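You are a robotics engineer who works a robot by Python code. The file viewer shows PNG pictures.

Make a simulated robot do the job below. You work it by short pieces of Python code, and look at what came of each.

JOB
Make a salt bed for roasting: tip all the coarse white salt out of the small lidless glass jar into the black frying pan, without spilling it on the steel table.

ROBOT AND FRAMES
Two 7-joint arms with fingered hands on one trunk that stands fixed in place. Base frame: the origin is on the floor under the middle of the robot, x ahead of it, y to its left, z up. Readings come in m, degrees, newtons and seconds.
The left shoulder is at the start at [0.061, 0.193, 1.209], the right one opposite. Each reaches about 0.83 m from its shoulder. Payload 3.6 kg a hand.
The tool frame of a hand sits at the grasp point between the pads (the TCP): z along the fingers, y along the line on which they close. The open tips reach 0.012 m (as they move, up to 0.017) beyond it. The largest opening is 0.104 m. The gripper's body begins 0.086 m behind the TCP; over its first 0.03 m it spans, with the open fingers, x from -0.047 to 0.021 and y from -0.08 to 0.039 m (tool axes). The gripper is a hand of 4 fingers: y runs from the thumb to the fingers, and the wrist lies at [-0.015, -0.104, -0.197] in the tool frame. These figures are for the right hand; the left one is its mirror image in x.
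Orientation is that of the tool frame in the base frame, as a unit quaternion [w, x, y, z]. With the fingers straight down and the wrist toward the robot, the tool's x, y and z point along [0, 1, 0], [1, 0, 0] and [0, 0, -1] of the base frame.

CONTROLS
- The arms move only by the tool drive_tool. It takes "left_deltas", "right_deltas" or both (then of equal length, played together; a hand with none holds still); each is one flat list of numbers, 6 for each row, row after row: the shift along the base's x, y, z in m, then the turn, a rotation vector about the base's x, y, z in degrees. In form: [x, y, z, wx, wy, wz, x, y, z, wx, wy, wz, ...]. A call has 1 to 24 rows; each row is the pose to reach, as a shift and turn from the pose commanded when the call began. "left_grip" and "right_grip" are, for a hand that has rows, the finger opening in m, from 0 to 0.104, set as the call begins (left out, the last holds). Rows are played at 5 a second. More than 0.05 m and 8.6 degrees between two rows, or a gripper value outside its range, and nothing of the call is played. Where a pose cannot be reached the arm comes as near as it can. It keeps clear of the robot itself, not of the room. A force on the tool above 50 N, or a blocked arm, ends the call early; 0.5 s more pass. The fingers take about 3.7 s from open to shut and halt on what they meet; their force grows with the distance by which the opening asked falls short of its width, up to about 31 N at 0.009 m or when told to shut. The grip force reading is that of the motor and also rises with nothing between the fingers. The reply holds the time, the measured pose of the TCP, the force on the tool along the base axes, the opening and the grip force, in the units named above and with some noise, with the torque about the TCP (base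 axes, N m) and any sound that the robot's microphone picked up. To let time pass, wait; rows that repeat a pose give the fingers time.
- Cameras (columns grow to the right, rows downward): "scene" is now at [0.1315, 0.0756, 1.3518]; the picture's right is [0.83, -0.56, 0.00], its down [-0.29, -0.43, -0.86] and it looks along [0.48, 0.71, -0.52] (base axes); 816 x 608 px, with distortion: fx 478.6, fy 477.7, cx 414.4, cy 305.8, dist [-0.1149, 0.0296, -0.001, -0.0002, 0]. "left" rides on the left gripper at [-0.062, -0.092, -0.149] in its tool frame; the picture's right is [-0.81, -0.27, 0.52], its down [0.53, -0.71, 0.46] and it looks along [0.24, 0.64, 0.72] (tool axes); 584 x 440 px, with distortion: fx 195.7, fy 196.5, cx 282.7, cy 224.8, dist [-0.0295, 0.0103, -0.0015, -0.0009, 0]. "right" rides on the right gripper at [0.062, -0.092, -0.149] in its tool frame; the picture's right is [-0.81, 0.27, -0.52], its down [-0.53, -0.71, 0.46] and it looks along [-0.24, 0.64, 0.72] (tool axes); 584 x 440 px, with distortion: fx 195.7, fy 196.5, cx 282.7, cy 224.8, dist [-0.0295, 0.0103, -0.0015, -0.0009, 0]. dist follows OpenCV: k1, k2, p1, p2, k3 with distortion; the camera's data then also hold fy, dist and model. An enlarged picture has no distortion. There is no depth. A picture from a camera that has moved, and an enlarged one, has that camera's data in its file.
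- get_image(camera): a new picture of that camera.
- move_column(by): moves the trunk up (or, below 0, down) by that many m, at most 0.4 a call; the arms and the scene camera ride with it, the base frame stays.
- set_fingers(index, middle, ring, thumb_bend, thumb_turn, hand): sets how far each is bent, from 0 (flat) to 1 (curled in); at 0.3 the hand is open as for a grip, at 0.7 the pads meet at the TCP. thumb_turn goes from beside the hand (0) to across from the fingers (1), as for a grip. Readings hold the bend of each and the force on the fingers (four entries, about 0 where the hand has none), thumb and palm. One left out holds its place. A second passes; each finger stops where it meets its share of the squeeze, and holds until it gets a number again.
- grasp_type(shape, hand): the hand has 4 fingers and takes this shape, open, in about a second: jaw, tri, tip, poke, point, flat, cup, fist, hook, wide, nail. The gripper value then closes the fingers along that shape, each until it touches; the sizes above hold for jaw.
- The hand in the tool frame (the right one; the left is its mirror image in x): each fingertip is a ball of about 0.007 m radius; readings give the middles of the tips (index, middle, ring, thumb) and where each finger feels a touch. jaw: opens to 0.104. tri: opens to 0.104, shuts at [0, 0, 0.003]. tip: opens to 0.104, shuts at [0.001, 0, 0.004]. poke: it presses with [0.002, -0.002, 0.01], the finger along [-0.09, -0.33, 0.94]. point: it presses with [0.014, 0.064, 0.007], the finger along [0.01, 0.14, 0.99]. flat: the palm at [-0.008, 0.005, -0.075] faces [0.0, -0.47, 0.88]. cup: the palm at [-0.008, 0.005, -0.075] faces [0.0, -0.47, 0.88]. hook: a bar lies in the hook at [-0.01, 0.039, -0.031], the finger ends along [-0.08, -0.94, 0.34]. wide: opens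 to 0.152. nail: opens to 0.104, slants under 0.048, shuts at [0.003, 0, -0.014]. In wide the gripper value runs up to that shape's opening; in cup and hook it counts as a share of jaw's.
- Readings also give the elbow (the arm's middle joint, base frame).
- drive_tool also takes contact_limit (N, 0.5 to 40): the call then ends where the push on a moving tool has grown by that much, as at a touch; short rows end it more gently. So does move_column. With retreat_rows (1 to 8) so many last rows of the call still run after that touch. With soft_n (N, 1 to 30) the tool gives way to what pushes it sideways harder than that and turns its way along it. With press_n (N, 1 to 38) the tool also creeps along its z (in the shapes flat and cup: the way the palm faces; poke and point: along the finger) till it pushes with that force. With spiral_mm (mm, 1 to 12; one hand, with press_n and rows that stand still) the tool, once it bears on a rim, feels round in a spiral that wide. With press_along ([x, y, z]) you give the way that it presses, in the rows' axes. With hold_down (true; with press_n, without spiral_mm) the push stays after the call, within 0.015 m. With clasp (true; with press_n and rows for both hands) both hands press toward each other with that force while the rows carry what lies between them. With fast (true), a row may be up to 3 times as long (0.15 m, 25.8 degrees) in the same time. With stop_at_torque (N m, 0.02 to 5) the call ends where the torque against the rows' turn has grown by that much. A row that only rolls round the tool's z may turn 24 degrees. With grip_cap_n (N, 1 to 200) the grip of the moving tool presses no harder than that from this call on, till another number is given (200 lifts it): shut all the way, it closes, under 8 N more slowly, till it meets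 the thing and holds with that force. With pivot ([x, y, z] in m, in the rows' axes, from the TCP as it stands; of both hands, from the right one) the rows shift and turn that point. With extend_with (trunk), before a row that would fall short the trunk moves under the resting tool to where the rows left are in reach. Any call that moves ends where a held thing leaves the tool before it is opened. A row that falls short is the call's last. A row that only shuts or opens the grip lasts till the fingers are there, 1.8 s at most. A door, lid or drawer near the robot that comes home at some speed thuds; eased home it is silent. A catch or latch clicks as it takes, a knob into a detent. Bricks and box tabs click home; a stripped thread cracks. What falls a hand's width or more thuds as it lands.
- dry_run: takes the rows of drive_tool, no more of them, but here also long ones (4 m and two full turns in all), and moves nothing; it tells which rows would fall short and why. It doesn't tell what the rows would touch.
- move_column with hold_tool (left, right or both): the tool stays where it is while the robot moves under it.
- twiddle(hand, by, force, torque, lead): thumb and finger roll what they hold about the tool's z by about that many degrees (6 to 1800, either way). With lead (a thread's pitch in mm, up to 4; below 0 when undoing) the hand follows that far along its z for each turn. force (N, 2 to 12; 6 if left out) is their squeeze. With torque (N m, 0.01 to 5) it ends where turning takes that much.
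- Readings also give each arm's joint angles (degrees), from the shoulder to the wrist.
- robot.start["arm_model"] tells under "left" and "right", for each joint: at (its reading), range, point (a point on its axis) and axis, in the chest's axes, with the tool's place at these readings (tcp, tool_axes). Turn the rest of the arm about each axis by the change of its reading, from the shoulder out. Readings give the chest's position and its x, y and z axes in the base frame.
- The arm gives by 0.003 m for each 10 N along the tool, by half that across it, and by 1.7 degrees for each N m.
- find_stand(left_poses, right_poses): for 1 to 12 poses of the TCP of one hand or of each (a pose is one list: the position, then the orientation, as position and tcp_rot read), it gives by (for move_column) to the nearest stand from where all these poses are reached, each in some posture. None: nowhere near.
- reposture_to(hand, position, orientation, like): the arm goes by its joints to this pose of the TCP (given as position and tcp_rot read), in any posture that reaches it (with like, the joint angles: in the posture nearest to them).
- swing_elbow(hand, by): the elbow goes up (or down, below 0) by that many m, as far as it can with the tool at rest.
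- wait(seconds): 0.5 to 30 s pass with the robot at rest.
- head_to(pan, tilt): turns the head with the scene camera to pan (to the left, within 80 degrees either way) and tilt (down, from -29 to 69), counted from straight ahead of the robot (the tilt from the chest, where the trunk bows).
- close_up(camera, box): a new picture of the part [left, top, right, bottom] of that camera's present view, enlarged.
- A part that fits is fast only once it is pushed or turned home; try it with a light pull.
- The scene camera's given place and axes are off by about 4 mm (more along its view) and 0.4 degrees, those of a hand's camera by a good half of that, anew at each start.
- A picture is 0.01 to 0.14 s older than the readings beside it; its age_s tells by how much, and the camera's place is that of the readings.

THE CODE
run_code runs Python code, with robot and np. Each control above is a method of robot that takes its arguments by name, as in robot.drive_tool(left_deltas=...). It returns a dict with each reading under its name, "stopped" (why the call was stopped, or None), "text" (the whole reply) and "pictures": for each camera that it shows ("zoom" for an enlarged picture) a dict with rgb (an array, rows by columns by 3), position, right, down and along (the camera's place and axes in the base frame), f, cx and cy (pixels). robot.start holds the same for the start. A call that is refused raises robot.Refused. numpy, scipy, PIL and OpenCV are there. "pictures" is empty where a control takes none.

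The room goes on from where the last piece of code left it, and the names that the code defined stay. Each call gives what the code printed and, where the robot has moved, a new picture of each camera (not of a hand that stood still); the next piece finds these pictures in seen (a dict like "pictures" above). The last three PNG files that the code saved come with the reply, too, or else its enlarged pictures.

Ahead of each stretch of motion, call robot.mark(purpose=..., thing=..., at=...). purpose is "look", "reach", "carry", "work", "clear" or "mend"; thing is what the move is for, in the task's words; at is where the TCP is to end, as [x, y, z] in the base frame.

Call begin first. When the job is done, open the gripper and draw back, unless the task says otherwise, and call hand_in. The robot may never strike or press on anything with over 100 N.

Request:
begin()

```text
The code runs in /workdir/runs/start0.
time: 0.0
left_position: [0.3183, 0.343, 1.3167]
left_tcp_rot: [0.0, 0.707, 0.708, 0.0]
left_contact_force: [0.1, 0.6, 0.1]
left_moment: [-0.01, -0.02, -0.02]
left_finger_gap: 0.1037
left_finger_force: 0.2
left_shape: jaw
left_bend: [0.3, 0.3, 0.3, 0.3, 0.97]
left_finger forces: [0.1, 0.1, 0.0, 0.0, 0.0, 0.1]
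left_fingertips: [[-0.006, 0.0579, 0.0028], [0.0108, 0.0594, 0.0042], [0.0281, 0.0611, -0.0007], [-0.0002, -0.0585, 0.0016]]
left_joint angles: [55.2, 113.5, 19.7, 113.3, 116.5, -91.8, 29.1]
left_elbow: [0.0161, 0.4749, 1.3373]
right_position: [0.5149, 0.0019, 1.2406]
right_tcp_rot: [0.0, 0.707, 0.707, 0.0]
right_contact_force: [0.6, 0.1, -0.5]
right_moment: [-0.02, -0.01, -0.04]
right_finger_gap: 0.1037
right_finger_force: 0.0
right_shape: jaw
right_bend: [0.3, 0.3, 0.3, 0.3, 0.97]
right_finger forces: [0.0, 0.1, 0.1, 0.0, 0.0, 0.0]
right_fingertips: [[0.006, 0.0587, 0.0031], [-0.0118, 0.0594, 0.0042], [-0.0278, 0.059, -0.0001], [0.0001, -0.059, 0.0022]]
right_joint angles: [138.3, 20.5, -77.9, 93.4, -102.0, 98.0, -109.2]
right_elbow: [0.3358, -0.274, 1.3375]
trunk travel left (down, up): [-0.44, 0.096]
chest position: [0.0426, -0.0001, 1.2165]
chest axes: [[0.9103, 0.0, -0.4138], [0.0, 1.0, 0.0], [0.4138, 0.0, 0.9103]]
head pan, tilt: [56.1, 31.0]
at 0 s; pictures: scene, right, left
```

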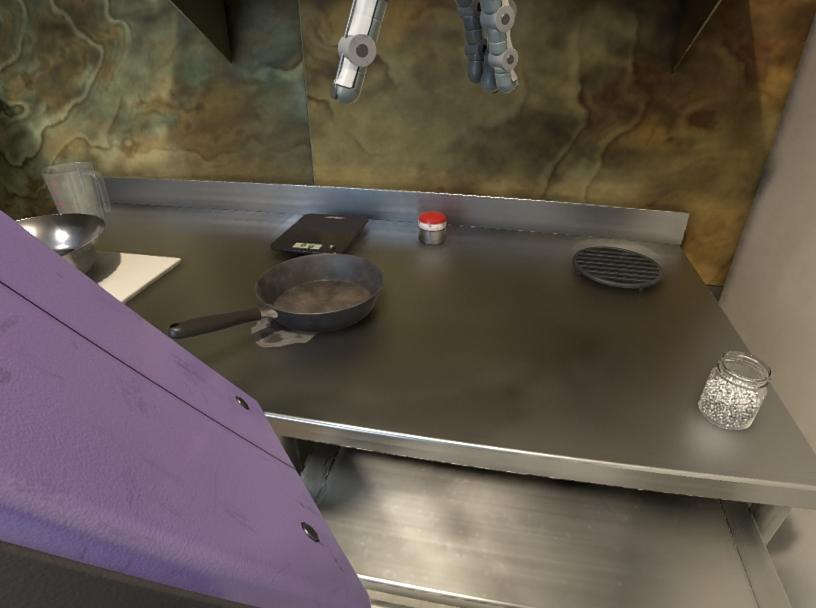

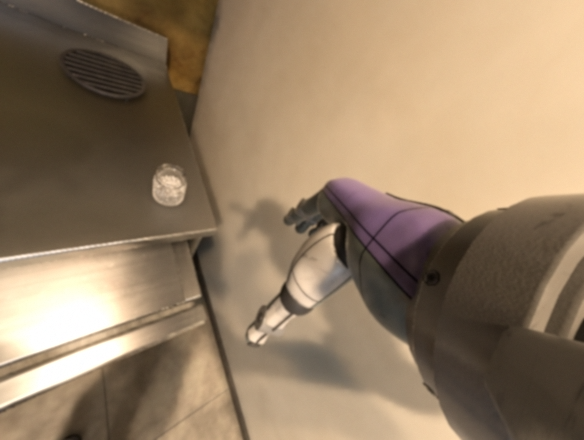

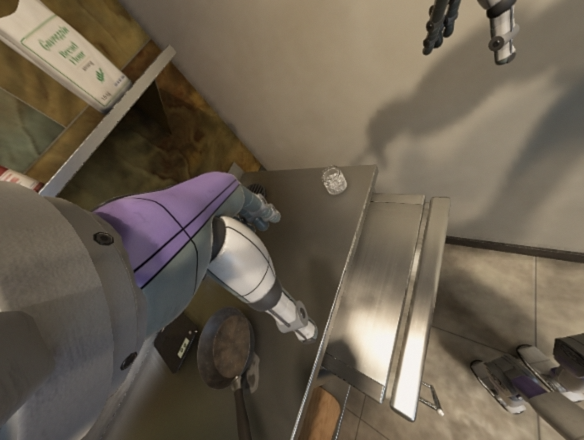

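```python
import json
s=robot.start
for k,v in s.items():
    if k not in('pictures','text'): print(k, v)
for c,p in s['pictures'].items():
    print(c,{k:(v if k!='rgb' else v.shape) for k,v in p.items()})
from PIL import Image
z1=robot.close_up(camera='scene',box=[670,330,800,450])
z2=robot.close_up(camera='scene',box=[150,200,410,380])
z3=robot.close_up(camera='right',box=[130,150,210,220])
for z in (z1,z2,z3):
    print({k:(v if k!='rgb' else v.shape) for k,v in z['pictures']['zoom'].items()})
```

```text
stopped None
time 0.0
left_position [0.3183, 0.343, 1.3167]
left_tcp_rot [0.0, 0.707, 0.708, 0.0]
left_contact_force [0.1, 0.6, 0.1]
left_moment [-0.01, -0.02, -0.02]
left_finger_gap 0.1037
left_finger_force 0.2
left_shape jaw
left_bend [0.3, 0.3, 0.3, 0.3, 0.97]
left_finger forces [0.1, 0.1, 0.0, 0.0, 0.0, 0.1]
left_fingertips [[-0.006, 0.0579, 0.0028], [0.0108, 0.0594, 0.0042], [0.0281, 0.0611, -0.0007], [-0.0002, -0.0585, 0.0016]]
left_joint angles [55.2, 113.5, 19.7, 113.3, 116.5, -91.8, 29.1]
left_elbow [0.0161, 0.4749, 1.3373]
right_position [0.5149, 0.0019, 1.2406]
right_tcp_rot [0.0, 0.707, 0.707, 0.0]
right_contact_force [0.6, 0.1, -0.5]
right_moment [-0.02, -0.01, -0.04]
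right_finger_gap 0.1037
right_finger_force 0.0
right_shape jaw
right_bend [0.3, 0.3, 0.3, 0.3, 0.97]
right_finger forces [0.0, 0.1, 0.1, 0.0, 0.0, 0.0]
right_fingertips [[0.006, 0.0587, 0.0031], [-0.0118, 0.0594, 0.0042], [-0.0278, 0.059, -0.0001], [0.0001, -0.059, 0.0022]]
right_joint angles [138.3, 20.5, -77.9, 93.4, -102.0, 98.0, -109.2]
right_elbow [0.3358, -0.274, 1.3375]
trunk travel left (down, up) [-0.44, 0.096]
chest position [0.0426, -0.0001, 1.2165]
chest axes [[0.9103, 0.0, -0.4138], [0.0, 1.0, 0.0], [0.4138, 0.0, 0.9103]]
head pan, tilt [56.1, 31.0]
arm_model {'left': {'at': [55.22, 113.52, 19.66, 113.3, 116.45, -91.77, 29.11], 'range': [[-66.0, 170.0], [-23.0, 147.0], [-147.0, 147.0], [2.0, 144.0], [-164.0, 164.0], [-115.0, 115.0], [-172.0, 172.0]], 'point': [[0.02, 0.1246, 0.0], [0.02, 0.1926, 0.0], [-0.0107, 0.2784, 0.0213], [-0.074, 0.4748, 0.0987], [-0.0435, 0.453, 0.1878], [0.0329, 0.3578, 0.341], [0.0812, 0.3578, 0.3147]], 'axis': [[0.0, -1.0, 0.0], [0.5704, 0.0, 0.8214], [0.3278, -0.9169, -0.2277], [0.9011, 0.3759, -0.2163], [-0.3904, 0.4859, -0.782], [-0.2323, -0.8739, -0.4271], [-0.8784, 0.0, 0.4779]], 'slides': [False, False, False, False, False, False, False], 'tcp': [0.2096, 0.3428, 0.2046], 'tool_axes': [[-0.0002, 1.0, -0.0003], [0.9103, 0.0003, 0.4139], [0.4139, -0.0002, -0.9103]]}, 'right': {'at': [138.28, 20.46, -77.86, 93.39, -102.0, 98.0, -109.22], 'range': [[-66.0, 170.0], [-23.0, 147.0], [-147.0, 147.0], [2.0, 144.0], [-164.0, 164.0], [-115.0, 115.0], [-172.0, 172.0]], 'point': [[0.02, -0.1246, 0.0], [0.02, -0.1926, 0.0], [0.0784, -0.2253, 0.0655], [0.2166, -0.275, 0.2297], [0.2379, -0.1974, 0.2833], [0.2445, -0.0143, 0.3524], [0.2928, -0.0143, 0.3262]], 'axis': [[0.0, -1.0, 0.0], [0.7464, 0.0, -0.6655], [0.6235, -0.3496, 0.6993], [-0.7787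, -0.1971, 0.5957], [0.0335, 0.935, 0.3531], [-0.451, 0.3294, -0.8295], [0.8786, 0.0, -0.4776]], 'slides': [False, False, False, False, False, False, False], 'tcp': [0.4212, 0.0007, 0.2162], 'tool_axes': [[0.0001, 1.0, 0.0002], [0.9102, -0.0001, 0.4142], [0.4142, 0.0002, -0.9102]]}}
scene {'position': array([0.1315, 0.0756, 1.3518]), 'right': array([ 0.8298, -0.5581,  0.    ]), 'down': array([-0.2874, -0.4274, -0.8572]), 'along': array([ 0.4783,  0.7113, -0.5151]), 'f': 478.6, 'cx': 414.4, 'cy': 305.8, 'fy': 477.7, 'dist': array([-0.1149,  0.0296, -0.001 , -0.0002,  0.    ]), 'model': 'radial', 'age_s': 0.042, 'rgb': (608, 816, 3)}
right {'position': array([0.4235, 0.0647, 1.3884]), 'right': array([ 0.2745, -0.8103,  0.5177]), 'down': array([-0.7122, -0.5331, -0.4568]), 'along': array([ 0.6461, -0.2433, -0.7234]), 'f': 195.7, 'cx': 282.7, 'cy': 224.8, 'fy': 196.5, 'dist': array([-0.0295,  0.0103, -0.0015, -0.0009,  0.    ]), 'model': 'radial', 'age_s': 0.027, 'rgb': (440, 584, 3)}
left {'position': array([0.2259, 0.2816, 1.4658]), 'right': array([-0.2749, -0.8107, -0.5168]), 'down': array([-0.7137,  0.5323, -0.4553]), 'along': array([ 0.6443,  0.2437, -0.7249]), 'f': 195.7, 'cx': 282.7, 'cy': 224.8, 'fy': 196.5, 'dist': array([-0.0295,  0.0103, -0.0015, -0.0009,  0.    ]), 'model': 'radial', 'age_s': 0.026, 'rgb': (440, 584, 3)}
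{'position': array([0.1315, 0.0756, 1.3518]), 'right': array([ 0.8298, -0.5581,  0.    ]), 'down': array([-0.2874, -0.4274, -0.8572]), 'along': array([ 0.4783,  0.7113, -0.5151]), 'f': 2194.8, 'cx': -1158.0, 'cy': -115.9, 'age_s': 0.042, 'rgb': (606, 816, 3)}
{'position': array([0.1315, 0.0756, 1.3518]), 'right': array([ 0.8298, -0.5581,  0.    ]), 'down': array([-0.2874, -0.4274, -0.8572]), 'along': array([ 0.4783,  0.7113, -0.5151]), 'f': 1442.3, 'cx': 829.0, 'cy': 352.0, 'age_s': 0.042, 'rgb': (606, 816, 3)}
{'position': array([0.4235, 0.0647, 1.3884]), 'right': array([ 0.2745, -0.8103,  0.5177]), 'down': array([-0.7122, -0.5331, -0.4568]), 'along': array([ 0.6461, -0.2433, -0.7234]), 'f': 1226.3, 'cx': 1005.3, 'cy': 471.8, 'age_s': 0.027, 'rgb': (443, 584, 3)}
at 0 s; pictures: 002_zoom.png, 003_zoom.png, 004_zoom.png
```

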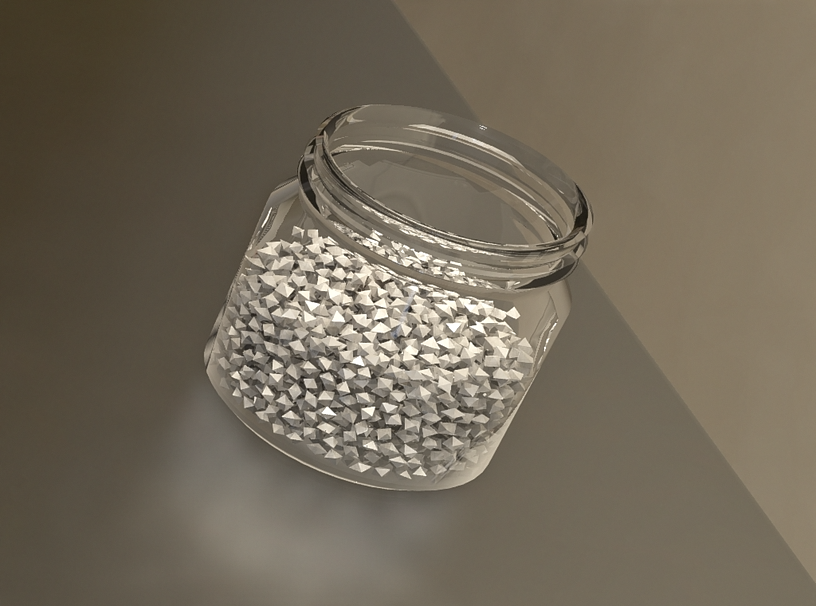

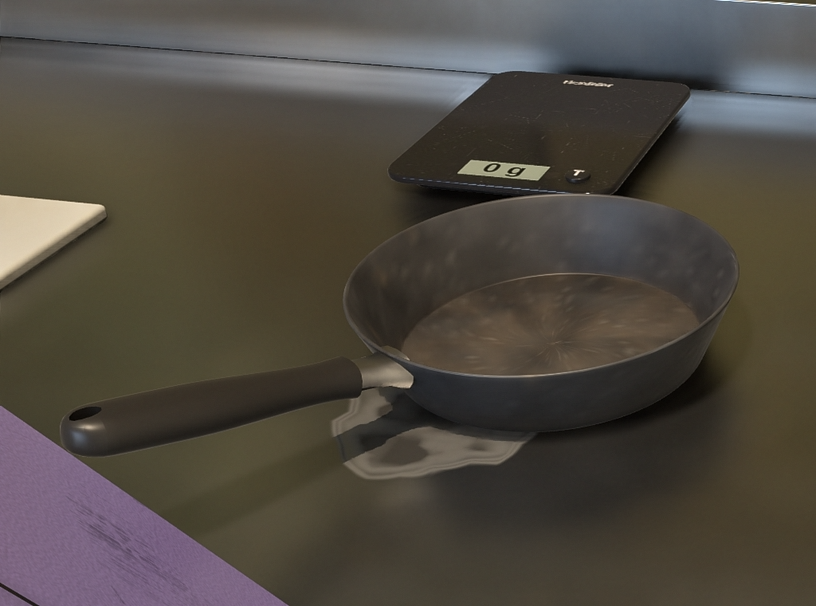

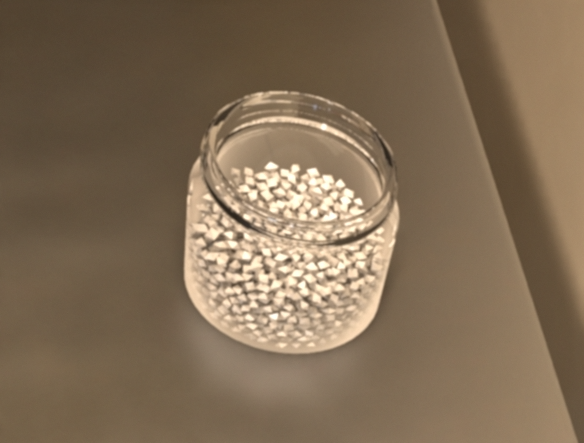

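```python
import cv2
from scipy.spatial.transform import Rotation as Rot
from scipy.optimize import least_squares
def ray(p,uv):
    u,v=uv
    if 'dist' in p:
        K=np.array([[p['f'],0,p['cx']],[0,p.get('fy',p['f']),p['cy']],[0,0,1]])
        x,y=cv2.undistortPointsIter(np.array([[[u,v]]],float),K,np.array(p['dist']),None,None,(3,100,1e-9))[0,0]
    else:
        x=(u-p['cx'])/p['f'];y=(v-p['cy'])/p['f']
    d=np.array(p['along'])+x*np.array(p['right'])+y*np.array(p['down'])
    return np.array(p['position']),d/np.linalg.norm(d)
def proj(p,X):
    X=np.atleast_2d(X)-np.array(p['position'])
    c=np.stack([X@np.array(p['right']),X@np.array(p['down']),X@np.array(p['along'])],1)
    K=np.array([[p['f'],0,p['cx']],[0,p.get('fy',p['f']),p['cy']],[0,0,1]])
    return cv2.projectPoints(c,np.zeros(3),np.zeros(3),K,np.array(p.get('dist',np.zeros(5)),float))[0][:,0]
def tri(rs):
    A=np.zeros((3,3));b=np.zeros(3)
    for o,d in rs:
        M=np.eye(3)-np.outer(d,d);A+=M;b+=M@o
    X=np.linalg.solve(A,b)
    return X,[np.linalg.norm((np.eye(3)-np.outer(d,d))@(X-o)) for o,d in rs]
def onz(p,uv,z):
    o,d=ray(p,uv);return o+d*(z-o[2])/d[2]
P0=s['pictures']
Z1,Z2,Z3=[z['pictures']['zoom'] for z in (z1,z2,z3)]
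Z4=robot.close_up(camera='left',box=[300,150,390,215])['pictures']['zoom']
Z5=robot.close_up(camera='left',box=[150,290,320,420])['pictures']['zoom']
Z6=robot.close_up(camera='right',box=[150,180,250,255])['pictures']['zoom']
print(tri([ray(Z1,(455,178)),ray(Z3,(301,160))]))
print(tri([ray(P0['right'],(217,229)),ray(P0['left'],(376,165))]))
print(tri([ray(P0['right'],(166,38)),ray(P0['scene'],(689,213))]))
print(tri([ray(P0['right'],(166,68)),ray(P0['scene'],(681,245))]))
```

```text
(array([0.70257124, 0.21103618, 1.01022126]), [np.float64(0.002953722125465479), np.float64(0.0029537221254653523)])
(array([0.70833455, 0.07533584, 0.91218288]), [np.float64(0.00235804339253784), np.float64(0.0023580433925379004)])
(array([1.14096559, 0.53086624, 1.01990903]), [np.float64(0.002968615047180452), np.float64(0.002968615047180389)])
(array([1.11964812, 0.51433231, 0.95084924]), [np.float64(0.0032373330732073293), np.float64(0.0032373330732076325)])
at 0 s; pictures: 005_zoom.png, 006_zoom.png, 007_zoom.png
```

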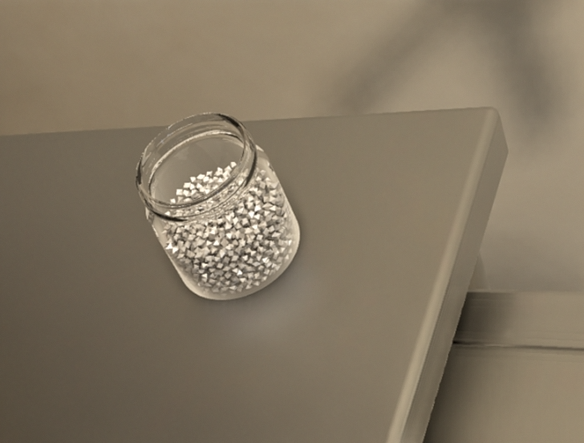

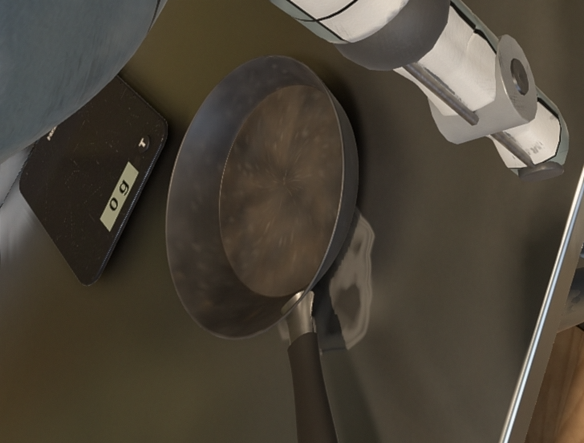

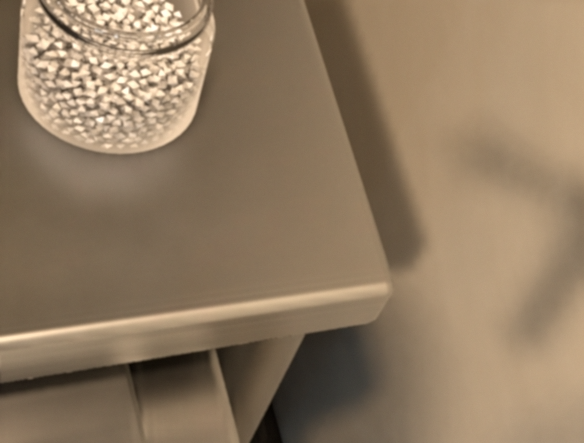

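```python
def fitc(obs,x0,fixz=None):
    def res(q):
        r=[]
        z=q[2] if fixz is None else fixz
        for p,pts in obs:
            th=np.linspace(0,2*np.pi,1440)
            C=np.stack([q[0]+q[3]*np.cos(th),q[1]+q[3]*np.sin(th),z+0*th],1)
            uv=proj(p,C)
            dist=np.linalg.norm(np.array(p['position'])-[q[0],q[1],z])
            for pt in pts:
                r.append(np.min(np.linalg.norm(uv-pt,axis=1))/p['f']*dist)
        return r
    o=least_squares(res,x0,diff_step=1e-4,x_scale=0.01)
    return o.x,np.sqrt(np.mean(o.fun**2))
print('rim',fitc([(Z1,[(320,133),(335,112),(370,104),(430,110),(485,125),(545,157),(582,192),(590,218),(570,242),(520,250),(450,237),(380,206),(335,168)]),
 (Z3,[(207,140),(220,110),(250,94),(290,91),(340,106),(380,138),(396,180),(380,213),(330,229),(280,222),(230,192)]),
 (Z4,[(136,180),(145,148),(175,123),(210,113),(240,122),(252,150),(235,184),(200,204),(165,209),(143,198)])],[.70,.21,1.01,.037]))
print('jarbase',fitc([(Z1,[(208,385),(240,425),(300,462),(360,485),(420,491),(465,484)]),
 (Z3,[(188,295),(215,327),(260,348),(300,353),(345,343),(372,322)]),
 (Z4,[(195,292),(220,300),(250,293),(280,275),(297,248)])],[.70,.21,.93,.04]))
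print('panrim',fitc([(Z2,[(344,297),(360,260),(410,225),(480,203),(570,194),(650,202),(710,228),(739,270),(720,313),(660,352),(590,371),(520,377),(440,370),(365,338)]),
 (Z5,[(166,230),(175,160),(205,100),(240,67),(275,55),(310,67),(338,110),(345,170),(334,235),(310,285),(270,325),(230,338),(195,322),(172,280)])],[.4,.75,.98,.12]))
print('panfloor',fitc([(Z2,[(403,342),(430,312),(490,284),(570,273),(640,281),(685,302),(699,322)]),
 (Z5,[(219,215),(228,155),(255,108),(295,85),(325,92),(225,255),(250,288),(280,297)])],[.4,.75,.94,.1]))
print(tri([ray(Z4,(494,111)),ray(Z6,(388,286))]))
print('T', tri([ray(Z2,(578,173)),ray(Z5,(143,143))]))
print('pc', tri([ray(Z2,(556,343)),ray(Z5,(287,178))]))
```

```text
rim (array([0.71448745, 0.21652724, 1.0008626 , 0.03031247]), np.float64(0.0033989893582680106))
jarbase (array([0.71815031, 0.2179848 , 0.92468711, 0.03720805]), np.float64(0.002328811233299928))
panrim (array([0.39932532, 0.76923547, 0.9668198 , 0.10992627]), np.float64(0.002087826858354687))
panfloor (array([0.39867109, 0.76896032, 0.92291241, 0.08720387]), np.float64(0.0018706282660905945))
(array([0.70432426, 0.07681085, 0.91590945]), [np.float64(0.0014397768249140765), np.float64(0.001439776824914114)])
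T (array([0.50334976, 0.95076763, 0.93742618]), [np.float64(0.0033032976240719232), np.float64(0.0033032976240716908)])
pc (array([0.4010837 , 0.76336044, 0.92447646]), [np.float64(0.0013812886322733186), np.float64(0.0013812886322732488)])
at 0 s; pictures: none, as the robot has not moved
```

```python
zt=0.918
print('front edge',[onz(P0['scene'],u,zt).round(3) for u in [(265,413),(500,447),(800,482)]], onz(P0['right'],(0,258),zt).round(3))
print('side edge',[onz(P0['scene'],u,zt).round(3) for u in [(682,247),(815,455)]])
print('wall floor',[onz(P0['right'],u,0).round(3) for u in [(203,300),(243,438)]],[onz(P0['left'],u,0).round(3) for u in [(450,244),(580,262)]])
print('handle end',[onz(Z2,(80,430),z).round(3) for z in (0.96,0.98,1.0)], 'root',tri([ray(Z2,(360,372)),ray(Z5,(302,338))]))
for nm,u in dict(redjar=(432,243),trivet=(618,275),board=(181,262),scale=(310,255)).items(): print(nm,onz(P0['scene'],u,zt).round(3))
print('shelf rays',[[onz(P0['left'],u,z).round(3) for z in (1.35,1.40,1.43)] for u in [(173,48),(45,195)]])
print([ray(P0['left'],u)[1].round(3) for u in [(173,48),(45,195)]])
for u in [(232,62),(673,72)]:
    o,d=ray(P0['scene'],u); n=np.array([.707,.707,0]); t=((1.17+.56)*.707-o@n)/(d@n); print('bracket low',(o+t*d).round(3))
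H1=robot.close_up(camera='scene',box=[310,0,550,130])['pictures']['zoom']
H2=robot.close_up(camera='left',box=[400,0,540,90])['pictures']['zoom']
H3=robot.close_up(camera='left',box=[0,0,260,220])['pictures']['zoom']
```

```text
front edge [array([0.222, 0.558, 0.918]), array([0.436, 0.346, 0.918]), array([0.682, 0.1  , 0.918])] [0.46  0.321 0.918]
side edge [array([1.197, 0.548, 0.918]), array([0.742, 0.105, 0.918])]
wall floor [array([ 0.746, -0.081,  0.   ]), array([ 0.212, -0.629,  0.   ])] [array([ 0.625, -0.21 , -0.   ]), array([ 0.299, -0.54 ,  0.   ])]
handle end [array([0.154, 0.758, 0.96 ]), array([0.153, 0.723, 0.98 ]), array([0.151, 0.688, 1.   ])] root (array([0.27749096, 0.72441988, 0.96775749]), [np.float64(0.0036282563420778394), np.float64(0.003628256342077613)])
redjar [0.721 0.881 0.918]
trivet [0.943 0.545 0.918]
board [0.221 1.105 0.918]
scale [0.466 0.977 0.918]
shelf rays [[array([11.356,  1.959,  1.35 ]), array([6.55 , 1.235, 1.4  ]), array([3.667, 0.8  , 1.43 ])], [array([7.683, 8.231, 1.35 ]), array([4.463, 4.798, 1.4  ]), array([2.531, 2.739, 1.43 ])]]
[array([ 0.989,  0.149, -0.01 ]), array([ 0.684,  0.729, -0.011])]
bracket low [0.445 1.285 1.291]
bracket low [1.11  0.62  1.289]
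at 0 s; pictures: 008_zoom.png, 009_zoom.png, 010_zoom.png
```

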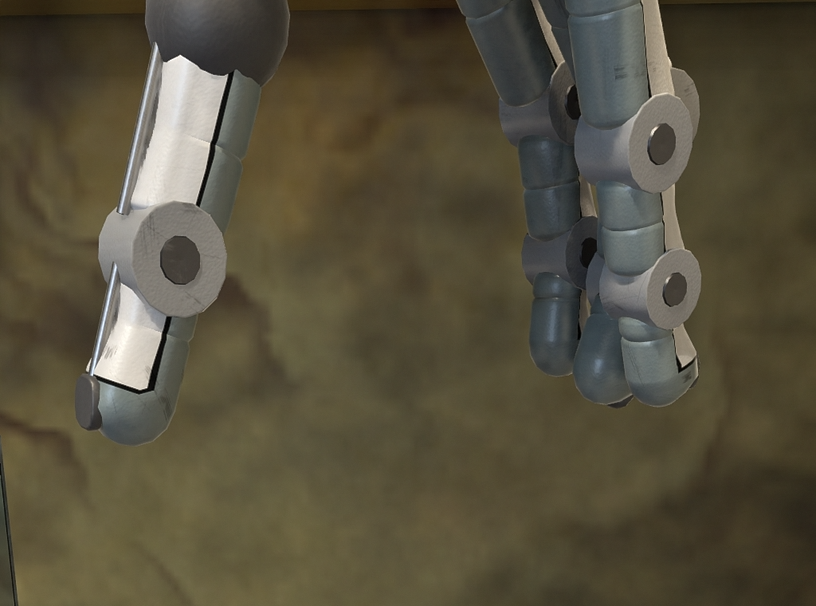

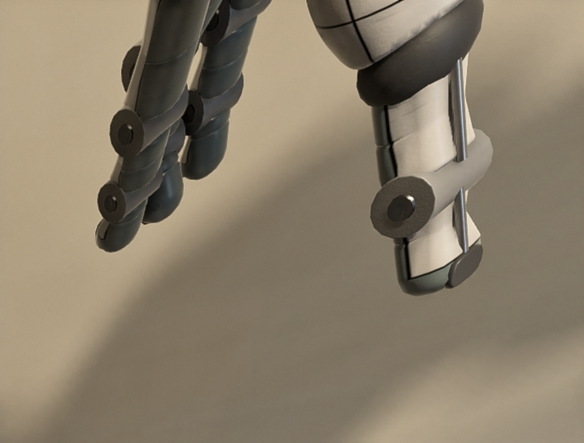

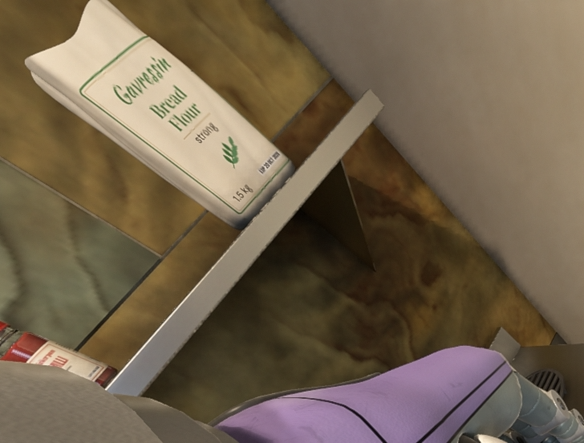

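```python
AM=s['arm_model']['left']
CP=np.array(s['chest position']);CA=np.array(s['chest axes']).T  # columns = axes
q0=np.array(AM['at']);rng=np.array(AM['range'])
pts=np.array(AM['point']);axs=np.array(AM['axis']);axs/=np.linalg.norm(axs,axis=1)[:,None]
def fk(q,full=False):
    R=np.eye(3);t=np.zeros(3);J=[]
    for i in range(7):
        J.append(CP+CA@(R@pts[i]+t))
        Ri=Rot.from_rotvec(axs[i]*np.radians(q[i]-q0[i])).as_matrix()
        t=t+R@(pts[i]-Ri@pts[i]);R=R@Ri
    p=CP+CA@(R@np.array(AM['tcp'])+t);M=CA@R@np.array(AM['tool_axes']).T
    return (p,M,np.array(J)) if full else (p,M)
print(fk(q0,True))
def q2R(q): return Rot.from_quat([q[1],q[2],q[3],q[0]]).as_matrix()
def ik(p,M,qs,w=0.002):
    def r(q):
        a,B=fk(q)
        return np.r_[(a-p)*10,Rot.from_matrix(B@M.T).as_rotvec()*2,w*np.radians(q-qs)*5]
    o=least_squares(r,np.clip(qs,rng[:,0]+3.1,rng[:,1]-3.1),bounds=(rng[:,0]+3,rng[:,1]-3))
    return o.x,np.linalg.norm(o.fun[:6])
def Rg(psi,pit):
    psi,pit=np.radians([psi,pit])
    z=np.array([np.cos(psi)*np.cos(pit),np.sin(psi)*np.cos(pit),-np.sin(pit)]);y=np.array([-np.sin(psi),np.cos(psi),0])
    return np.stack([np.cross(y,z),y,z],1)
pL=np.array(s['left_position']);RL=q2R(s['left_tcp_rot'])
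jar=np.array([.716,.217])
for psi in (-30,-15,0,15):
    M=Rg(psi,20);p=np.r_[jar,0.965]
    rv=Rot.from_matrix(M@RL.T).as_rotvec()
    q=q0.copy()
    for t in np.linspace(0,1,15)[1:]:
        q,e=ik(pL+(p-pL)*t,Rot.from_rotvec(rv*t).as_matrix()@RL,q)
    print(psi,np.degrees(np.linalg.norm(rv)).round(),q.round(),round(e,4),fk(q,True)[2][[3,5]].round(3))
    d=robot.dry_run(left_deltas=list(np.r_[p-pL,np.degrees(rv)]))
    print({k:v for k,v in d.items()})
```

```text
(array([0.31806236, 0.3427    , 1.3160149 ]), array([[-3.0620000e-04,  9.9991791e-01,  9.1030000e-05],
       [ 1.0000000e+00,  3.0000000e-04, -2.0000000e-04],
       [-1.9033000e-04,  9.1030000e-05, -9.9991791e-01]]), array([[0.060806  , 0.1245    , 1.208224  ],
       [0.060806  , 0.1925    , 1.208224  ],
       [0.04167373, 0.2783    , 1.24031705],
       [0.01607986, 0.4747    , 1.33696781],
       [0.08071359, 0.4529    , 1.40545464],
       [0.21365467, 0.3577    , 1.51329828],
       [0.24673922, 0.3577    , 1.46937085]]))
-30 90.0 [-63. 137.  63.  87.  19. -45. 169.] 0.5333 [[0.307 0.387 1.206]
 [0.52  0.231 1.086]]
{'stopped': None, 'text': 'left hand would fall short: row 1 (row 1: joint 1, 7 at its end (1 is at the shoulder); short by 0.067 m and 11.0 degrees; another posture of the arm reaches the last pose; with extend_with the robot looks for a place from which the rows are in reach)\nleft fingertips at the last pose, as now bent (base frame): [[0.749, 0.265, 0.97], [0.745, 0.268, 0.954], [0.737, 0.274, 0.939], [0.688, 0.165, 0.964]]', 'left hand would fall short': 'row 1 (row 1: joint 1, 7 at its end (1 is at the shoulder); short by 0.067 m and 11.0 degrees; another posture of the arm reaches the last pose; with extend_with the robot looks for a place from which the rows are in reach)', 'left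 fingertips at the last pose, as now bent (base frame)': [[0.749, 0.265, 0.97], [0.745, 0.268, 0.954], [0.737, 0.274, 0.939], [0.688, 0.165, 0.964]], 'pictures': {}}
-15 99.0 [-63. 143.  65.  85.  26. -62. 169.] 0.6601 [[0.327 0.357 1.208]
 [0.531 0.183 1.097]]
{'stopped': None, 'text': 'left hand would fall short: row 1 (row 1: joint 1, 7 at its end (1 is at the shoulder); short by 0.079 m and 14.0 degrees; another posture of the arm reaches the last pose; with extend_with the robot looks for a place from which the rows are in reach)\nleft fingertips at the last pose, as now bent (base frame): [[0.735, 0.272, 0.97], [0.731, 0.274, 0.954], [0.722, 0.277, 0.939], [0.702, 0.159, 0.964]]', 'left hand would fall short': 'row 1 (row 1: joint 1, 7 at its end (1 is at the shoulder); short by 0.079 m and 14.0 degrees; another posture of the arm reaches the last pose; with extend_with the robot looks for a place from which the rows are in reach)', 'left fingertips at the last pose, as now bent (base frame)': [[0.735, 0.272, 0.97], [0.731, 0.274, 0.954], [0.722, 0.277, 0.939], [0.702, 0.159, 0.964]], 'pictures': {}}
0 109.0 [-63. 144.  68.  86.  30. -72. 169.] 0.8535 [[0.329 0.354 1.209]
 [0.531 0.171 1.112]]
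{'stopped': None, 'text': 'left hand would fall short: row 1 (row 1: joint 1, 7 at its end (1 is at the shoulder); short by 0.095 m and 19.0 degrees; another posture of the arm reaches the last pose; with extend_with the robot looks for a place from which the rows are in reach)\nleft fingertips at the last pose, as now bent (base frame): [[0.721, 0.275, 0.97], [0.716, 0.276, 0.954], [0.706, 0.277, 0.939], [0.718, 0.158, 0.964]]', 'left hand would fall short': 'row 1 (row 1: joint 1, 7 at its end (1 is at the shoulder); short by 0.095 m and 19.0 degrees; another posture of the arm reaches the last pose; with extend_with the robot looks for a place from which the rows are in reach)', 'left fingertips at the last pose, as now bent (base frame)': [[0.721, 0.275, 0.97], [0.716, 0.276, 0.954], [0.706, 0.277, 0.939], [0.718, 0.158, 0.964]], 'pictures': {}}
15 120.0 [-63. 144.  71.  86.  34. -80. 169.] 1.1333 [[0.33  0.354 1.211]
 [0.533 0.166 1.126]]
{'stopped': None, 'text': 'left hand would fall short: row 1 (row 1: joint 1, 7 at its end (1 is at the shoulder); short by 0.112 m and 24.0 degrees; another posture of the arm reaches the last pose; with extend_with the robot looks for a place from which the rows are in reach)\nleft fingertips at the last pose, as now bent (base frame): [[0.705, 0.274, 0.97], [0.7, 0.274, 0.954], [0.691, 0.272, 0.939], [0.733, 0.16, 0.964]]', 'left hand would fall short': 'row 1 (row 1: joint 1, 7 at its end (1 is at the shoulder); short by 0.112 m and 24.0 degrees; another posture of the arm reaches the last pose; with extend_with the robot looks for a place from which the rows are in reach)', 'left fingertips at the last pose, as now bent (base frame)': [[0.705, 0.274, 0.97], [0.7, 0.274, 0.954], [0.691, 0.272, 0.939], [0.733, 0.16, 0.964]], 'pictures':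 {}}
at 0 s; pictures: scene
```

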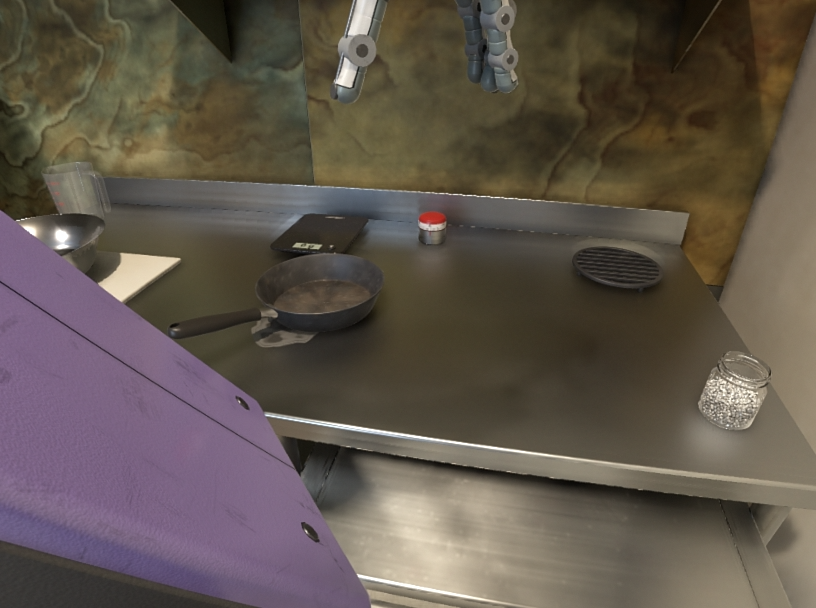

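```python
def rod(a,th):
    c,s_=np.cos(th),np.sin(th);K=np.array([[0,-a[2],a[1]],[a[2],0,-a[0]],[-a[1],a[0],0]])
    return np.eye(3)+s_*K+(1-c)*K@K
TA=np.array(AM['tool_axes']).T;TC=np.array(AM['tcp'])
def fk(q,full=False):
    R=np.eye(3);t=np.zeros(3);J=[];A=[]
    for i in range(7):
        J.append(CP+CA@(R@pts[i]+t));A.append(CA@R@axs[i])
        Ri=rod(axs[i],np.radians(q[i]-q0[i]))
        t=t+R@(pts[i]-Ri@pts[i]);R=R@Ri
    p=CP+CA@(R@TC+t);M=CA@R@TA
    return (p,M,np.array(J),np.array(A)) if full else (p,M)
def ik(p,M,qs,it=60):
    q=np.array(qs,float)
    for k in range(it):
        a,B,J,A=fk(q,True)
        e=np.r_[p-a,0.2*Rot.from_matrix(M@B.T).as_rotvec()]
        if np.linalg.norm(e)<2e-4:break
        Jm=np.vstack([np.cross(A,a-J).T,0.2*A.T])
        for _ in range(3):
            dq=np.degrees(Jm.T@np.linalg.solve(Jm@Jm.T+1e-4*np.eye(6),e))
            bad=((q<=rng[:,0]+3.01)&(dq<0))|((q>=rng[:,1]-3.01)&(dq>0))
            if not bad.any():break
            Jm[:,bad]=0
        m=np.abs(dq).max()
        if m>20:dq*=20/m
        q=np.clip(q+dq,rng[:,0]+3,rng[:,1]-3)
    return q,np.linalg.norm(e)
np.set_printoptions(suppress=True,linewidth=200)
rs=np.random.RandomState(0)
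for psi in (-30,0):
    M=Rg(psi,20);p=np.r_[jar,0.965];S=[]
    for k in range(80):
        q,e=ik(p,M,rs.uniform(rng[:,0],rng[:,1]))
        if e<1e-3:S.append(q)
    S.sort(key=lambda q:(q[5]>0,q[1]))
    print(psi)
    for q in S: print(q.round(),fk(q,True)[2][3].round(2))
```

```text
-30
[ 57. -20.  31.  86.   1. -36.  44.] [0.24 0.1  0.97]
[ 57. -20.  31.  86.   1. -36.  44.] [0.24 0.1  0.97]
[ 56. -20.  31.  86.   1. -36.  45.] [0.24 0.1  0.97]
[ 56. -20.  31.  86.   0. -36.  45.] [0.24 0.1  0.97]
[ 56. -18.  29.  86.  -0. -36.  48.] [0.24 0.11 0.96]
[ 53. -14.  22.  86.  -2. -36.  57.] [0.23 0.13 0.95]
[ 53. -13.  22.  86.  -2. -36.  57.] [0.23 0.13 0.95]
[ 53. -12.  20.  86.  -3. -36.  60.] [0.23 0.14 0.95]
[ 52.  -9.  15.  86.  -4. -37.  67.] [0.23 0.15 0.95]
[ 50.  -3.   9.  86.  -6. -37.  77.] [0.22 0.18 0.94]
[ 50.   5.  -0.  86.  -9. -38.  91.] [0.22 0.22 0.94]
[ 52.  19. -17.  86. -12. -41. 115.] [0.22 0.29 0.96]
[ 53.  21. -20.  86. -12. -42. 118.] [0.22 0.3  0.96]
[ 53.  23. -22.  86. -12. -42. 120.] [0.23 0.3  0.97]
[ 63.  36. -45.  86. -12. -46. 144.] [0.24 0.36 1.01]
[ 72.  41. -60.  86. -12. -47. 157.] [0.26 0.38 1.05]
[ 107.   42. -115.   86.   -7.  -52. -167.] [0.31 0.38 1.16]
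[ 75.  42. -66.  86. -11. -48. 161.] [0.26 0.38 1.06]
[ 106.   42. -114.   86.   -7.  -52. -167.] [0.31 0.38 1.16]
[ 106.   42. -113.   86.   -7.  -52. -168.] [0.3  0.38 1.16]
[ 106.   42. -113.   86.   -7.  -52. -168.] [0.3  0.38 1.16]
[ 105.   43. -112.   86.   -7.  -52. -168.] [0.3  0.38 1.16]
[ 105.   43. -112.   86.   -7.  -52. -168.] [0.3  0.38 1.16]
[ 105.   43. -112.   86.   -7.  -52. -169.] [0.3  0.38 1.16]
[ 78.  43. -70.  86. -11. -49. 164.] [0.27 0.39 1.07]
[ 82.  44. -76.  86. -11. -49. 168.] [0.27 0.39 1.08]
[ 82.  44. -77.  86. -11. -49. 169.] [0.27 0.39 1.08]
[ 83.  44. -77.  86. -11. -49. 169.] [0.27 0.39 1.09]
[ 83.  44. -77.  86. -11. -49. 169.] [0.27 0.39 1.09]
[ -62.  144.   46.   86.   -4.  -53. -152.] [0.33 0.36 1.21]
[ -62.  144.   46.   86.   -4.  -53. -152.] [0.33 0.36 1.21]
[ -62.  144.   46.   86.   -4.  -53. -152.] [0.33 0.36 1.21]
0
[ 56. -20.  12.  76. -72. -44. 126.] [0.24 0.09 0.97]
[ 56. -20.  12.  76. -72. -44. 126.] [0.24 0.09 0.97]
[ 56. -20.  12.  76. -71. -44. 126.] [0.24 0.09 0.97]
[ 56. -20.  12.  76. -71. -44. 126.] [0.24 0.09 0.97]
[ 56. -19.  10.  76. -70. -45. 126.] [0.24 0.1  0.97]
[ 56. -19.  10.  76. -70. -45. 126.] [0.24 0.1  0.97]
[ 56. -18.   9.  76. -70. -46. 127.] [0.24 0.1  0.97]
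[ 55. -16.   6.  76. -67. -48. 128.] [0.24 0.11 0.96]
[ 55. -15.   5.  76. -67. -49. 128.] [0.24 0.12 0.96]
[ 55. -12.   0.  76. -64. -52. 130.] [0.24 0.13 0.96]
[ 55. -11.  -0.  76. -63. -53. 130.] [0.24 0.13 0.96]
[ 55. -11.  -1.  76. -63. -53. 131.] [0.24 0.13 0.96]
[ 56.  -3. -11.  76. -56. -60. 136.] [0.25 0.17 0.96]
[ 56.  -2. -13.  76. -54. -62. 137.] [0.25 0.18 0.96]
[ 62.  11. -33.  76. -40. -73. 148.] [0.27 0.24 0.98]
[ 121.   14. -143.   76.   34.  -77. -147.] [0.37 0.25 1.22]
[ 66.  17. -43.  76. -33. -77. 154.] [0.28 0.26 1.  ]
[ 118.   17. -135.   76.   29.  -79. -152.] [0.37 0.27 1.2 ]
[ 117.   18. -134.   76.   28.  -80. -153.] [0.36 0.27 1.2 ]
[ 72.  21. -55.  76. -25. -81. 161.] [0.29 0.28 1.02]
[ 110.   23. -120.   76.   18.  -83. -161.] [0.36 0.29 1.17]
[ 109.   24. -118.   76.   17.  -84. -162.] [0.35 0.29 1.16]
[ 79.  25. -67.  76. -17. -84. 168.] [0.31 0.3  1.05]
[ 79.  25. -68.  76. -16. -84. 169.] [0.31 0.3  1.05]
[ 79.  25. -68.  76. -16. -84. 169.] [0.31 0.3  1.05]
[ 79.  25. -68.  76. -16. -84. 169.] [0.31 0.3  1.05]
[ 79.  25. -68.  76. -16. -84. 169.] [0.31 0.3  1.05]
[ 102.   26. -106.   76.    9.  -85. -169.] [0.34 0.3  1.14]
[ 102.   26. -106.   76.    9.  -85. -169.] [0.34 0.3  1.14]
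[ 102.   26. -106.   76.    9.  -85. -169.] [0.34 0.3  1.14]
[ 102.   26. -106.   76.    9.  -85. -169.] [0.34 0.3  1.14]
[ 102.   26. -106.   76.    9.  -85. -169.] [0.34 0.3  1.14]
[ 102.   26. -106.   76.    9.  -85. -169.] [0.34 0.3  1.14]
[ 56. -19.  10.  76. 110.  45. -54.] [0.24 0.1  0.97]
[ 55. -11.  -1.  76. 117.  53. -49.] [0.24 0.14 0.96]
[ 56.  -6.  -7.  76. 121.  57. -46.] [0.25 0.16 0.96]
[ 58.   3. -19.  76. 130.  65. -40.] [0.25 0.2  0.96]
[ 121.   13. -144.   76. -145.   76.   33.] [0.37 0.25 1.22]
[ 121.   14. -142.   76. -146.   77.   33.] [0.37 0.25 1.22]
[ 65.  15. -40.  76. 145.  76. -28.] [0.28 0.26 0.99]
[ 114.   20. -129.   76. -156.   81.   24.] [0.36 0.28 1.19]
[ 114.   20. -129.   76. -156.   81.   24.] [0.36 0.28 1.19]
[ 73.  22. -57.  76. 156.  81. -18.] [0.29 0.29 1.02]
[ 111.   22. -122.   76. -161.   83.   20.] [0.36 0.29 1.17]
[ 111.   23. -122.   76. -161.   83.   20.] [0.36 0.29 1.17]
[ 74.  23. -58.  76. 157.  82. -17.] [0.3  0.29 1.03]
[ 111.   23. -122.   76. -161.   83.   20.] [0.36 0.29 1.17]
[ 75.  23. -61.  76. 159.  83. -15.] [0.3  0.29 1.03]
[ 76.  24. -62.  76. 160.  83. -15.] [0.3  0.29 1.03]
at 0 s; pictures: none, as the robot has not moved
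```

```python
def tang(p,uv,c):
    o,d=ray(p,uv);h=d[:2]/np.linalg.norm(d[:2]);t=(c-o[:2])@h/np.linalg.norm(d[:2]);X=o+t*d
    return round(float(h[0]*(X[1]-c[1])-h[1]*(X[0]-c[0])),4),round(float(X[2]),4)
for nm,p,us in [('Z1',Z1,[(205,360),(235,275),(270,197),(298,178),(305,150),(322,126),(492,462),(535,378),(571,304),(570,281),(586,250),(592,215)]),
 ('Z3',Z3,[(185,275),(188,190),(201,160),(206,135),(380,303),(400,215),(398,180)]),
 ('Z4',Z4,[(185,282),(146,212),(136,182),(299,228),(266,158),(250,135)])]:
    print(nm,[tang(p,u,jar) for u in us])
# axis from the mid planes
def midplane(p,a,b):
    o,d1=ray(p,a);_,d2=ray(p,b);h=d1[:2]/np.linalg.norm(d1[:2])+d2[:2]/np.linalg.norm(d2[:2]);h/=np.linalg.norm(h);return np.r_[o[:2],0],np.r_[h,0]
print(tri([midplane(Z1,(235,275),(535,378)),midplane(Z3,(186,235),(390,260)),midplane(Z4,(165,247),(283,192))]))
for nm,p,far,near,base in [('Z1',Z1,(485,125),(440,234),(330,476)),('Z3',Z3,(310,95),(292,225),(280,352)),('Z4',Z4,(178,121),(207,201),(257,290))]:
    out=[]
    for u,off in ((far,.032),(near,-.032),(base,-.035)):
        o,d=ray(p,u);h=d[:2]/np.linalg.norm(d[:2]);t=((jar-o[:2])@h+off)/np.linalg.norm(d[:2]);out.append((o+t*d)[2].round(4))
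    print(nm,out)
```

```text
Z1 [(0.0282, 0.9178), (0.0295, 0.9484), (0.0292, 0.976), (0.0251, 0.9844), (0.0262, 0.9933), (0.0248, 1.0018), (-0.0388, 0.9251), (-0.0384, 0.9546), (-0.0378, 0.9791), (-0.0355, 0.9851), (-0.0354, 0.9951), (-0.0332, 1.0048)]
Z3 [(0.0354, 0.917), (0.036, 0.9696), (0.0328, 0.9867), (0.0319, 1.0001), (-0.032, 0.9225), (-0.0309, 0.9812), (-0.0274, 0.9999)]
Z4 [(0.0382, 0.9241), (0.0369, 0.9865), (0.0336, 1.0082), (-0.0283, 0.9177), (-0.0279, 0.9771), (-0.0256, 0.9966)]
(array([0.72117698, 0.21878675, 0.        ]), [np.float64(0.0050050939650042444), np.float64(0.0030166246499378157), np.float64(0.0022233724941255837)])
Z1 [np.float64(0.9998), np.float64(1.0029), np.float64(0.9239)]
Z3 [np.float64(0.9943), np.float64(0.9992), np.float64(0.923)]
Z4 [np.float64(0.9992), np.float64(1.0012), np.float64(0.9269)]
at 0 s; pictures: none, as the robot has not moved
```

```python
pan=np.array([.400,.767]);PIT=17;PSI=-15
Mg=Rg(PSI,PIT);fw=np.array([np.cos(np.radians(PSI)),np.sin(np.radians(PSI)),0])
pg=np.r_[jar,0.962]+0.008*fw
pre=pg-0.085*fw+[0,0,0.05]
qpre,e=ik(pre,Mg,[52,15,-25,100,-25,-55,130]);print('pre',pre,qpre.round(),e)
for t in np.linspace(0,1,11):
    a,B,J,A=fk(q0+(qpre-q0)*t,True);print(round(t,1),a.round(3),'off',np.linalg.norm(np.cross(a-pL,(pre-pL)/np.linalg.norm(pre-pL))).round(3),'z',B[:,2].round(2),'elb',J[3].round(2),'wr',J[5].round(2))
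qg,e=ik(pg,Mg,qpre);print('grasp',qg.round())
mouth_t=Mg.T@(np.r_[jar,1.0]-pg)
def pourpose(psic,phi,th,lip):
    h=np.array([np.cos(np.radians(psic-phi)),np.sin(np.radians(psic-phi)),0]);ax=np.cross([0,0,1],h)
    M0=Rg(psic,PIT);lt=mouth_t+M0.T@(0.027*h)
    M=rod(ax,np.radians(th))@M0
    return lip-M@lt,M
for psic,phi in [(30,40),(45,40),(60,40),(45,25),(60,25),(75,25)]:
    print('psic',psic,'phi',phi);q=qg.copy()
    p1,M1=pourpose(psic,phi,0,np.r_[pan,1.08])
    for t in np.linspace(0,1,12): q,e=ik(pg+[0,0,.06]+(p1-pg-[0,0,.06])*t,Rg(PSI+(psic-PSI)*t,PIT),q)
    for th in range(0,171,10):
        p,M=pourpose(psic,phi,th,np.r_[pan,np.interp(th,[0,60,90,170],[1.08,1.025,.99,.99])]);q,e=ik(p,M,q)
        if th in(0,60,90,120,150,170):
            a,B,J,A=fk(q,True);print('  ',th,q.round(),round(e,3),'elb',J[3].round(2),'wr',J[5].round(2),'cam',(p+M@[-.062,-.092,-.149]).round(3))
```

```text
pre [0.64162371 0.23692907 1.012     ] [ 44.  22. -20. 109. -27. -65. 129.] 8.679729739767669e-07
0.0 [0.318 0.343 1.316] off 0.001 z [ 0. -0. -1.] elb [0.02 0.47 1.34] wr [0.21 0.36 1.51]
0.1 [0.372 0.379 1.286] off 0.051 z [ 0.09 -0.1  -0.99] elb [0.04 0.49 1.3 ] wr [0.25 0.39 1.47]
0.2 [0.423 0.408 1.249] off 0.095 z [ 0.19 -0.18 -0.97] elb [0.07 0.5  1.25] wr [0.28 0.42 1.42]
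0.3 [0.47  0.428 1.206] off 0.128 z [ 0.29 -0.23 -0.93] elb [0.09 0.5  1.21] wr [0.32 0.43 1.37]
0.4 [0.512 0.437 1.161] off 0.151 z [ 0.4  -0.25 -0.88] elb [0.12 0.5  1.16] wr [0.35 0.43 1.32]
0.5 [0.55  0.434 1.117] off 0.16 z [ 0.5  -0.26 -0.82] elb [0.14 0.48 1.11] wr [0.38 0.41 1.26]
0.6 [0.581 0.418 1.076] off 0.156 z [ 0.61 -0.25 -0.75] elb [0.16 0.46 1.07] wr [0.4  0.38 1.2 ]
0.7 [0.607 0.389 1.043] off 0.137 z [ 0.7  -0.24 -0.67] elb [0.17 0.43 1.03] wr [0.42 0.35 1.15]
0.8 [0.626 0.348 1.02 ] off 0.104 z [ 0.79 -0.24 -0.57] elb [0.18 0.39 0.99] wr [0.43 0.3  1.11]
0.9 [0.638 0.296 1.009] off 0.058 z [ 0.87 -0.24 -0.44] elb [0.18 0.35 0.96] wr [0.43 0.25 1.08]
1.0 [0.642 0.237 1.012] off 0.0 z [ 0.92 -0.25 -0.29] elb [0.19 0.3  0.94] wr [0.43 0.19 1.06]
grasp [ 55.  13. -23.  81. -36. -52. 138.]
psic 30 phi 40
   0 [  8.  49.  43.  91.  -6. -51. 133.] 0.0 elb [0.03 0.44 1.02] wr [0.27 0.59 1.09] cam [0.319 0.634 1.145]
   60 [ -6.  73.  31.  87.   2. -75. 104.] 0.0 elb [0.04 0.49 1.13] wr [0.32 0.58 1.12] cam [0.402 0.619 1.107]
   90 [-19. 108.   1.  78.  30. -75. 113.] 0.0 elb [0.15 0.49 1.26] wr [0.37 0.57 1.09] cam [0.439 0.613 1.047]
   120 [-38. 122.   4.  67.  42. -76.  92.] 0.0 elb [0.22 0.46 1.26] wr [0.42 0.56 1.08] cam [0.458 0.609 1.007]
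   150 [-55. 132.   4.  53.  49. -75.  68.] 0.0 elb [0.27 0.42 1.22] wr [0.45 0.56 1.04] cam [0.455 0.61  0.962]
   170 [-63. 137.   0.  47.  52. -73.  54.] 0.004 elb [0.29 0.4  1.19] wr [0.46 0.55 1.01] cam [0.441 0.612 0.936]
psic 45 phi 40
   0 [ 21.  46.  35.  91. -22. -67. 139.] 0.0 elb [0.07 0.43 1.  ] wr [0.32 0.56 1.09] cam [0.356 0.617 1.145]
   60 [ 28.  65.  10.  81. -10. -91.  99.] 0.0 elb [0.1  0.48 1.08] wr [0.37 0.56 1.12] cam [0.44  0.625 1.107]
   90 [ 51.  64. -16.  66. -15. -94.  75.] 0.0 elb [0.15 0.47 1.09] wr [0.42 0.57 1.09] cam [0.477 0.628 1.047]
   120 [ 72.  56. -32.  45. -27. -90.  50.] 0.0 elb [0.22 0.44 1.1 ] wr [0.47 0.57 1.08] cam [0.497 0.63  1.007]
   150 [ 83.  45. -30.  21. -49. -79.  29.] 0.024 elb [0.27 0.4  1.11] wr [0.5  0.57 1.04] cam [0.494 0.629 0.962]
   170 [ 76.  41.  -9.  25. -70. -74.  10.] 0.023 elb [0.26 0.39 1.08] wr [0.49 0.56 1.02] cam [0.48  0.628 0.936]
psic 60 phi 40
   0 [ 36.  43.  26.  84. -37. -80. 143.] 0.0 elb [0.13 0.41 1.  ] wr [0.37 0.55 1.09] cam [0.396 0.611 1.145]
   60 [  50.   54.    4.   69.  -29. -100.   94.] 0.0 elb [0.17 0.45 1.06] wr [0.42 0.56 1.12] cam [0.476 0.64  1.107]
   90 [ 71.  51. -14.  44. -35. -97.  74.] 0.0 elb [0.23 0.43 1.09] wr [0.47 0.58 1.09] cam [0.511 0.653 1.047]
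   120 [ 96.  41. -17.   5. -58. -84.  57.] 0.021 elb [0.3  0.39 1.16] wr [0.5  0.58 1.08] cam [0.529 0.659 1.007]
   150 [ 93.  39. -11.   5. -72. -82.  31.] 0.05 elb [0.3  0.39 1.15] wr [0.51 0.57 1.06] cam [0.527 0.658 0.962]
   170 [ 90.  39.  -9.   5. -78. -79.  15.] 0.064 elb [0.3  0.38 1.13] wr [0.5  0.57 1.04] cam [0.513 0.654 0.936]
psic 45 phi 25
   0 [ 21.  45.  34.  92. -23. -68. 139.] 0.0 elb [0.07 0.42 1.  ] wr [0.32 0.55 1.09] cam [0.357 0.61  1.145]
   60 [  43.   66.    4.   75.   -1. -100.   95.] 0.0 elb [0.13 0.48 1.1 ] wr [0.39 0.58 1.16] cam [0.454 0.646 1.138]
   90 [ 79.  57. -24.  41. -13. -99.  69.] 0.0 elb [0.22 0.45 1.12] wr [0.46 0.61 1.14] cam [0.506 0.665 1.084]
   120 [ 89.  46. -15.  25. -42. -95.  41.] 0.037 elb [0.27 0.41 1.14] wr [0.5  0.59 1.13] cam [0.542 0.678 1.039]
   150 [ 85.  42. -10.  25. -58. -94.  15.] 0.077 elb [0.28 0.4  1.12] wr [0.51 0.57 1.09] cam [0.552 0.681 0.981]
   170 [ 81.  41.  -8.  25. -67. -91.  -1.] 0.096 elb [0.28 0.39 1.1 ] wr [0.51 0.56 1.06] cam [0.543 0.678 0.942]
psic 60 phi 25
   0 [ 36.  42.  25.  84. -37. -81. 143.] 0.0 elb [0.13 0.41 1.  ] wr [0.38 0.54 1.09] cam [0.399 0.605 1.145]
   60 [  63.   53.    3.   60.  -25. -105.   92.] 0.0 elb [0.2  0.44 1.08] wr [0.44 0.58 1.16] cam [0.484 0.664 1.138]
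   90 [  89.   48.  -11.   25.  -36. -100.   72.] 0.017 elb [0.27 0.42 1.14] wr [0.49 0.61 1.15] cam [0.529 0.696 1.084]
   120 [  90.   45.  -10.   25.  -46. -104.   43.] 0.071 elb [0.28 0.41 1.14] wr [0.5  0.59 1.14] cam [0.56  0.717 1.039]
   150 [  86.   42.  -10.   25.  -57. -103.   15.] 0.115 elb [0.28 0.4  1.12] wr [0.51 0.57 1.1 ] cam [0.569 0.723 0.981]
   170 [  82.   41.  -10.   25.  -64. -100.   -4.] 0.134 elb [0.28 0.39 1.1 ] wr [0.51 0.56 1.07] cam [0.561 0.718 0.942]
psic 75 phi 25
   0 [ 52.  40.  18.  70. -50. -90. 149.] 0.0 elb [0.19 0.4  1.01] wr [0.44 0.54 1.09] cam [0.441 0.61  1.145]
   60 [  86.   45.    4.   32.  -46. -104.  102.] 0.0 elb [0.27 0.41 1.13] wr [0.49 0.6  1.16] cam [0.508 0.689 1.138]
   90 [ 104.   44.  -11.    5.  -43. -101.   84.] 0.052 elb [0.29 0.4  1.2 ] wr [0.5  0.6  1.15] cam [0.543 0.731 1.084]
   120 [ 104.   42.  -12.    5.  -49. -105.   54.] 0.108 elb [0.3  0.4  1.19] wr [0.51 0.59 1.15] cam [0.568 0.761 1.039]
   150 [  99.   40.  -13.    5.  -58. -105.   24.] 0.156 elb [0.3  0.39 1.17] wr [0.52 0.57 1.11] cam [0.574 0.769 0.981]
   170 [  95.   39.  -13.    5.  -65. -103.    4.] 0.174 elb [0.3  0.38 1.15] wr [0.51 0.56 1.07] cam [0.568 0.761 0.942]
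at 0 s; pictures: none, as the robot has not moved
```

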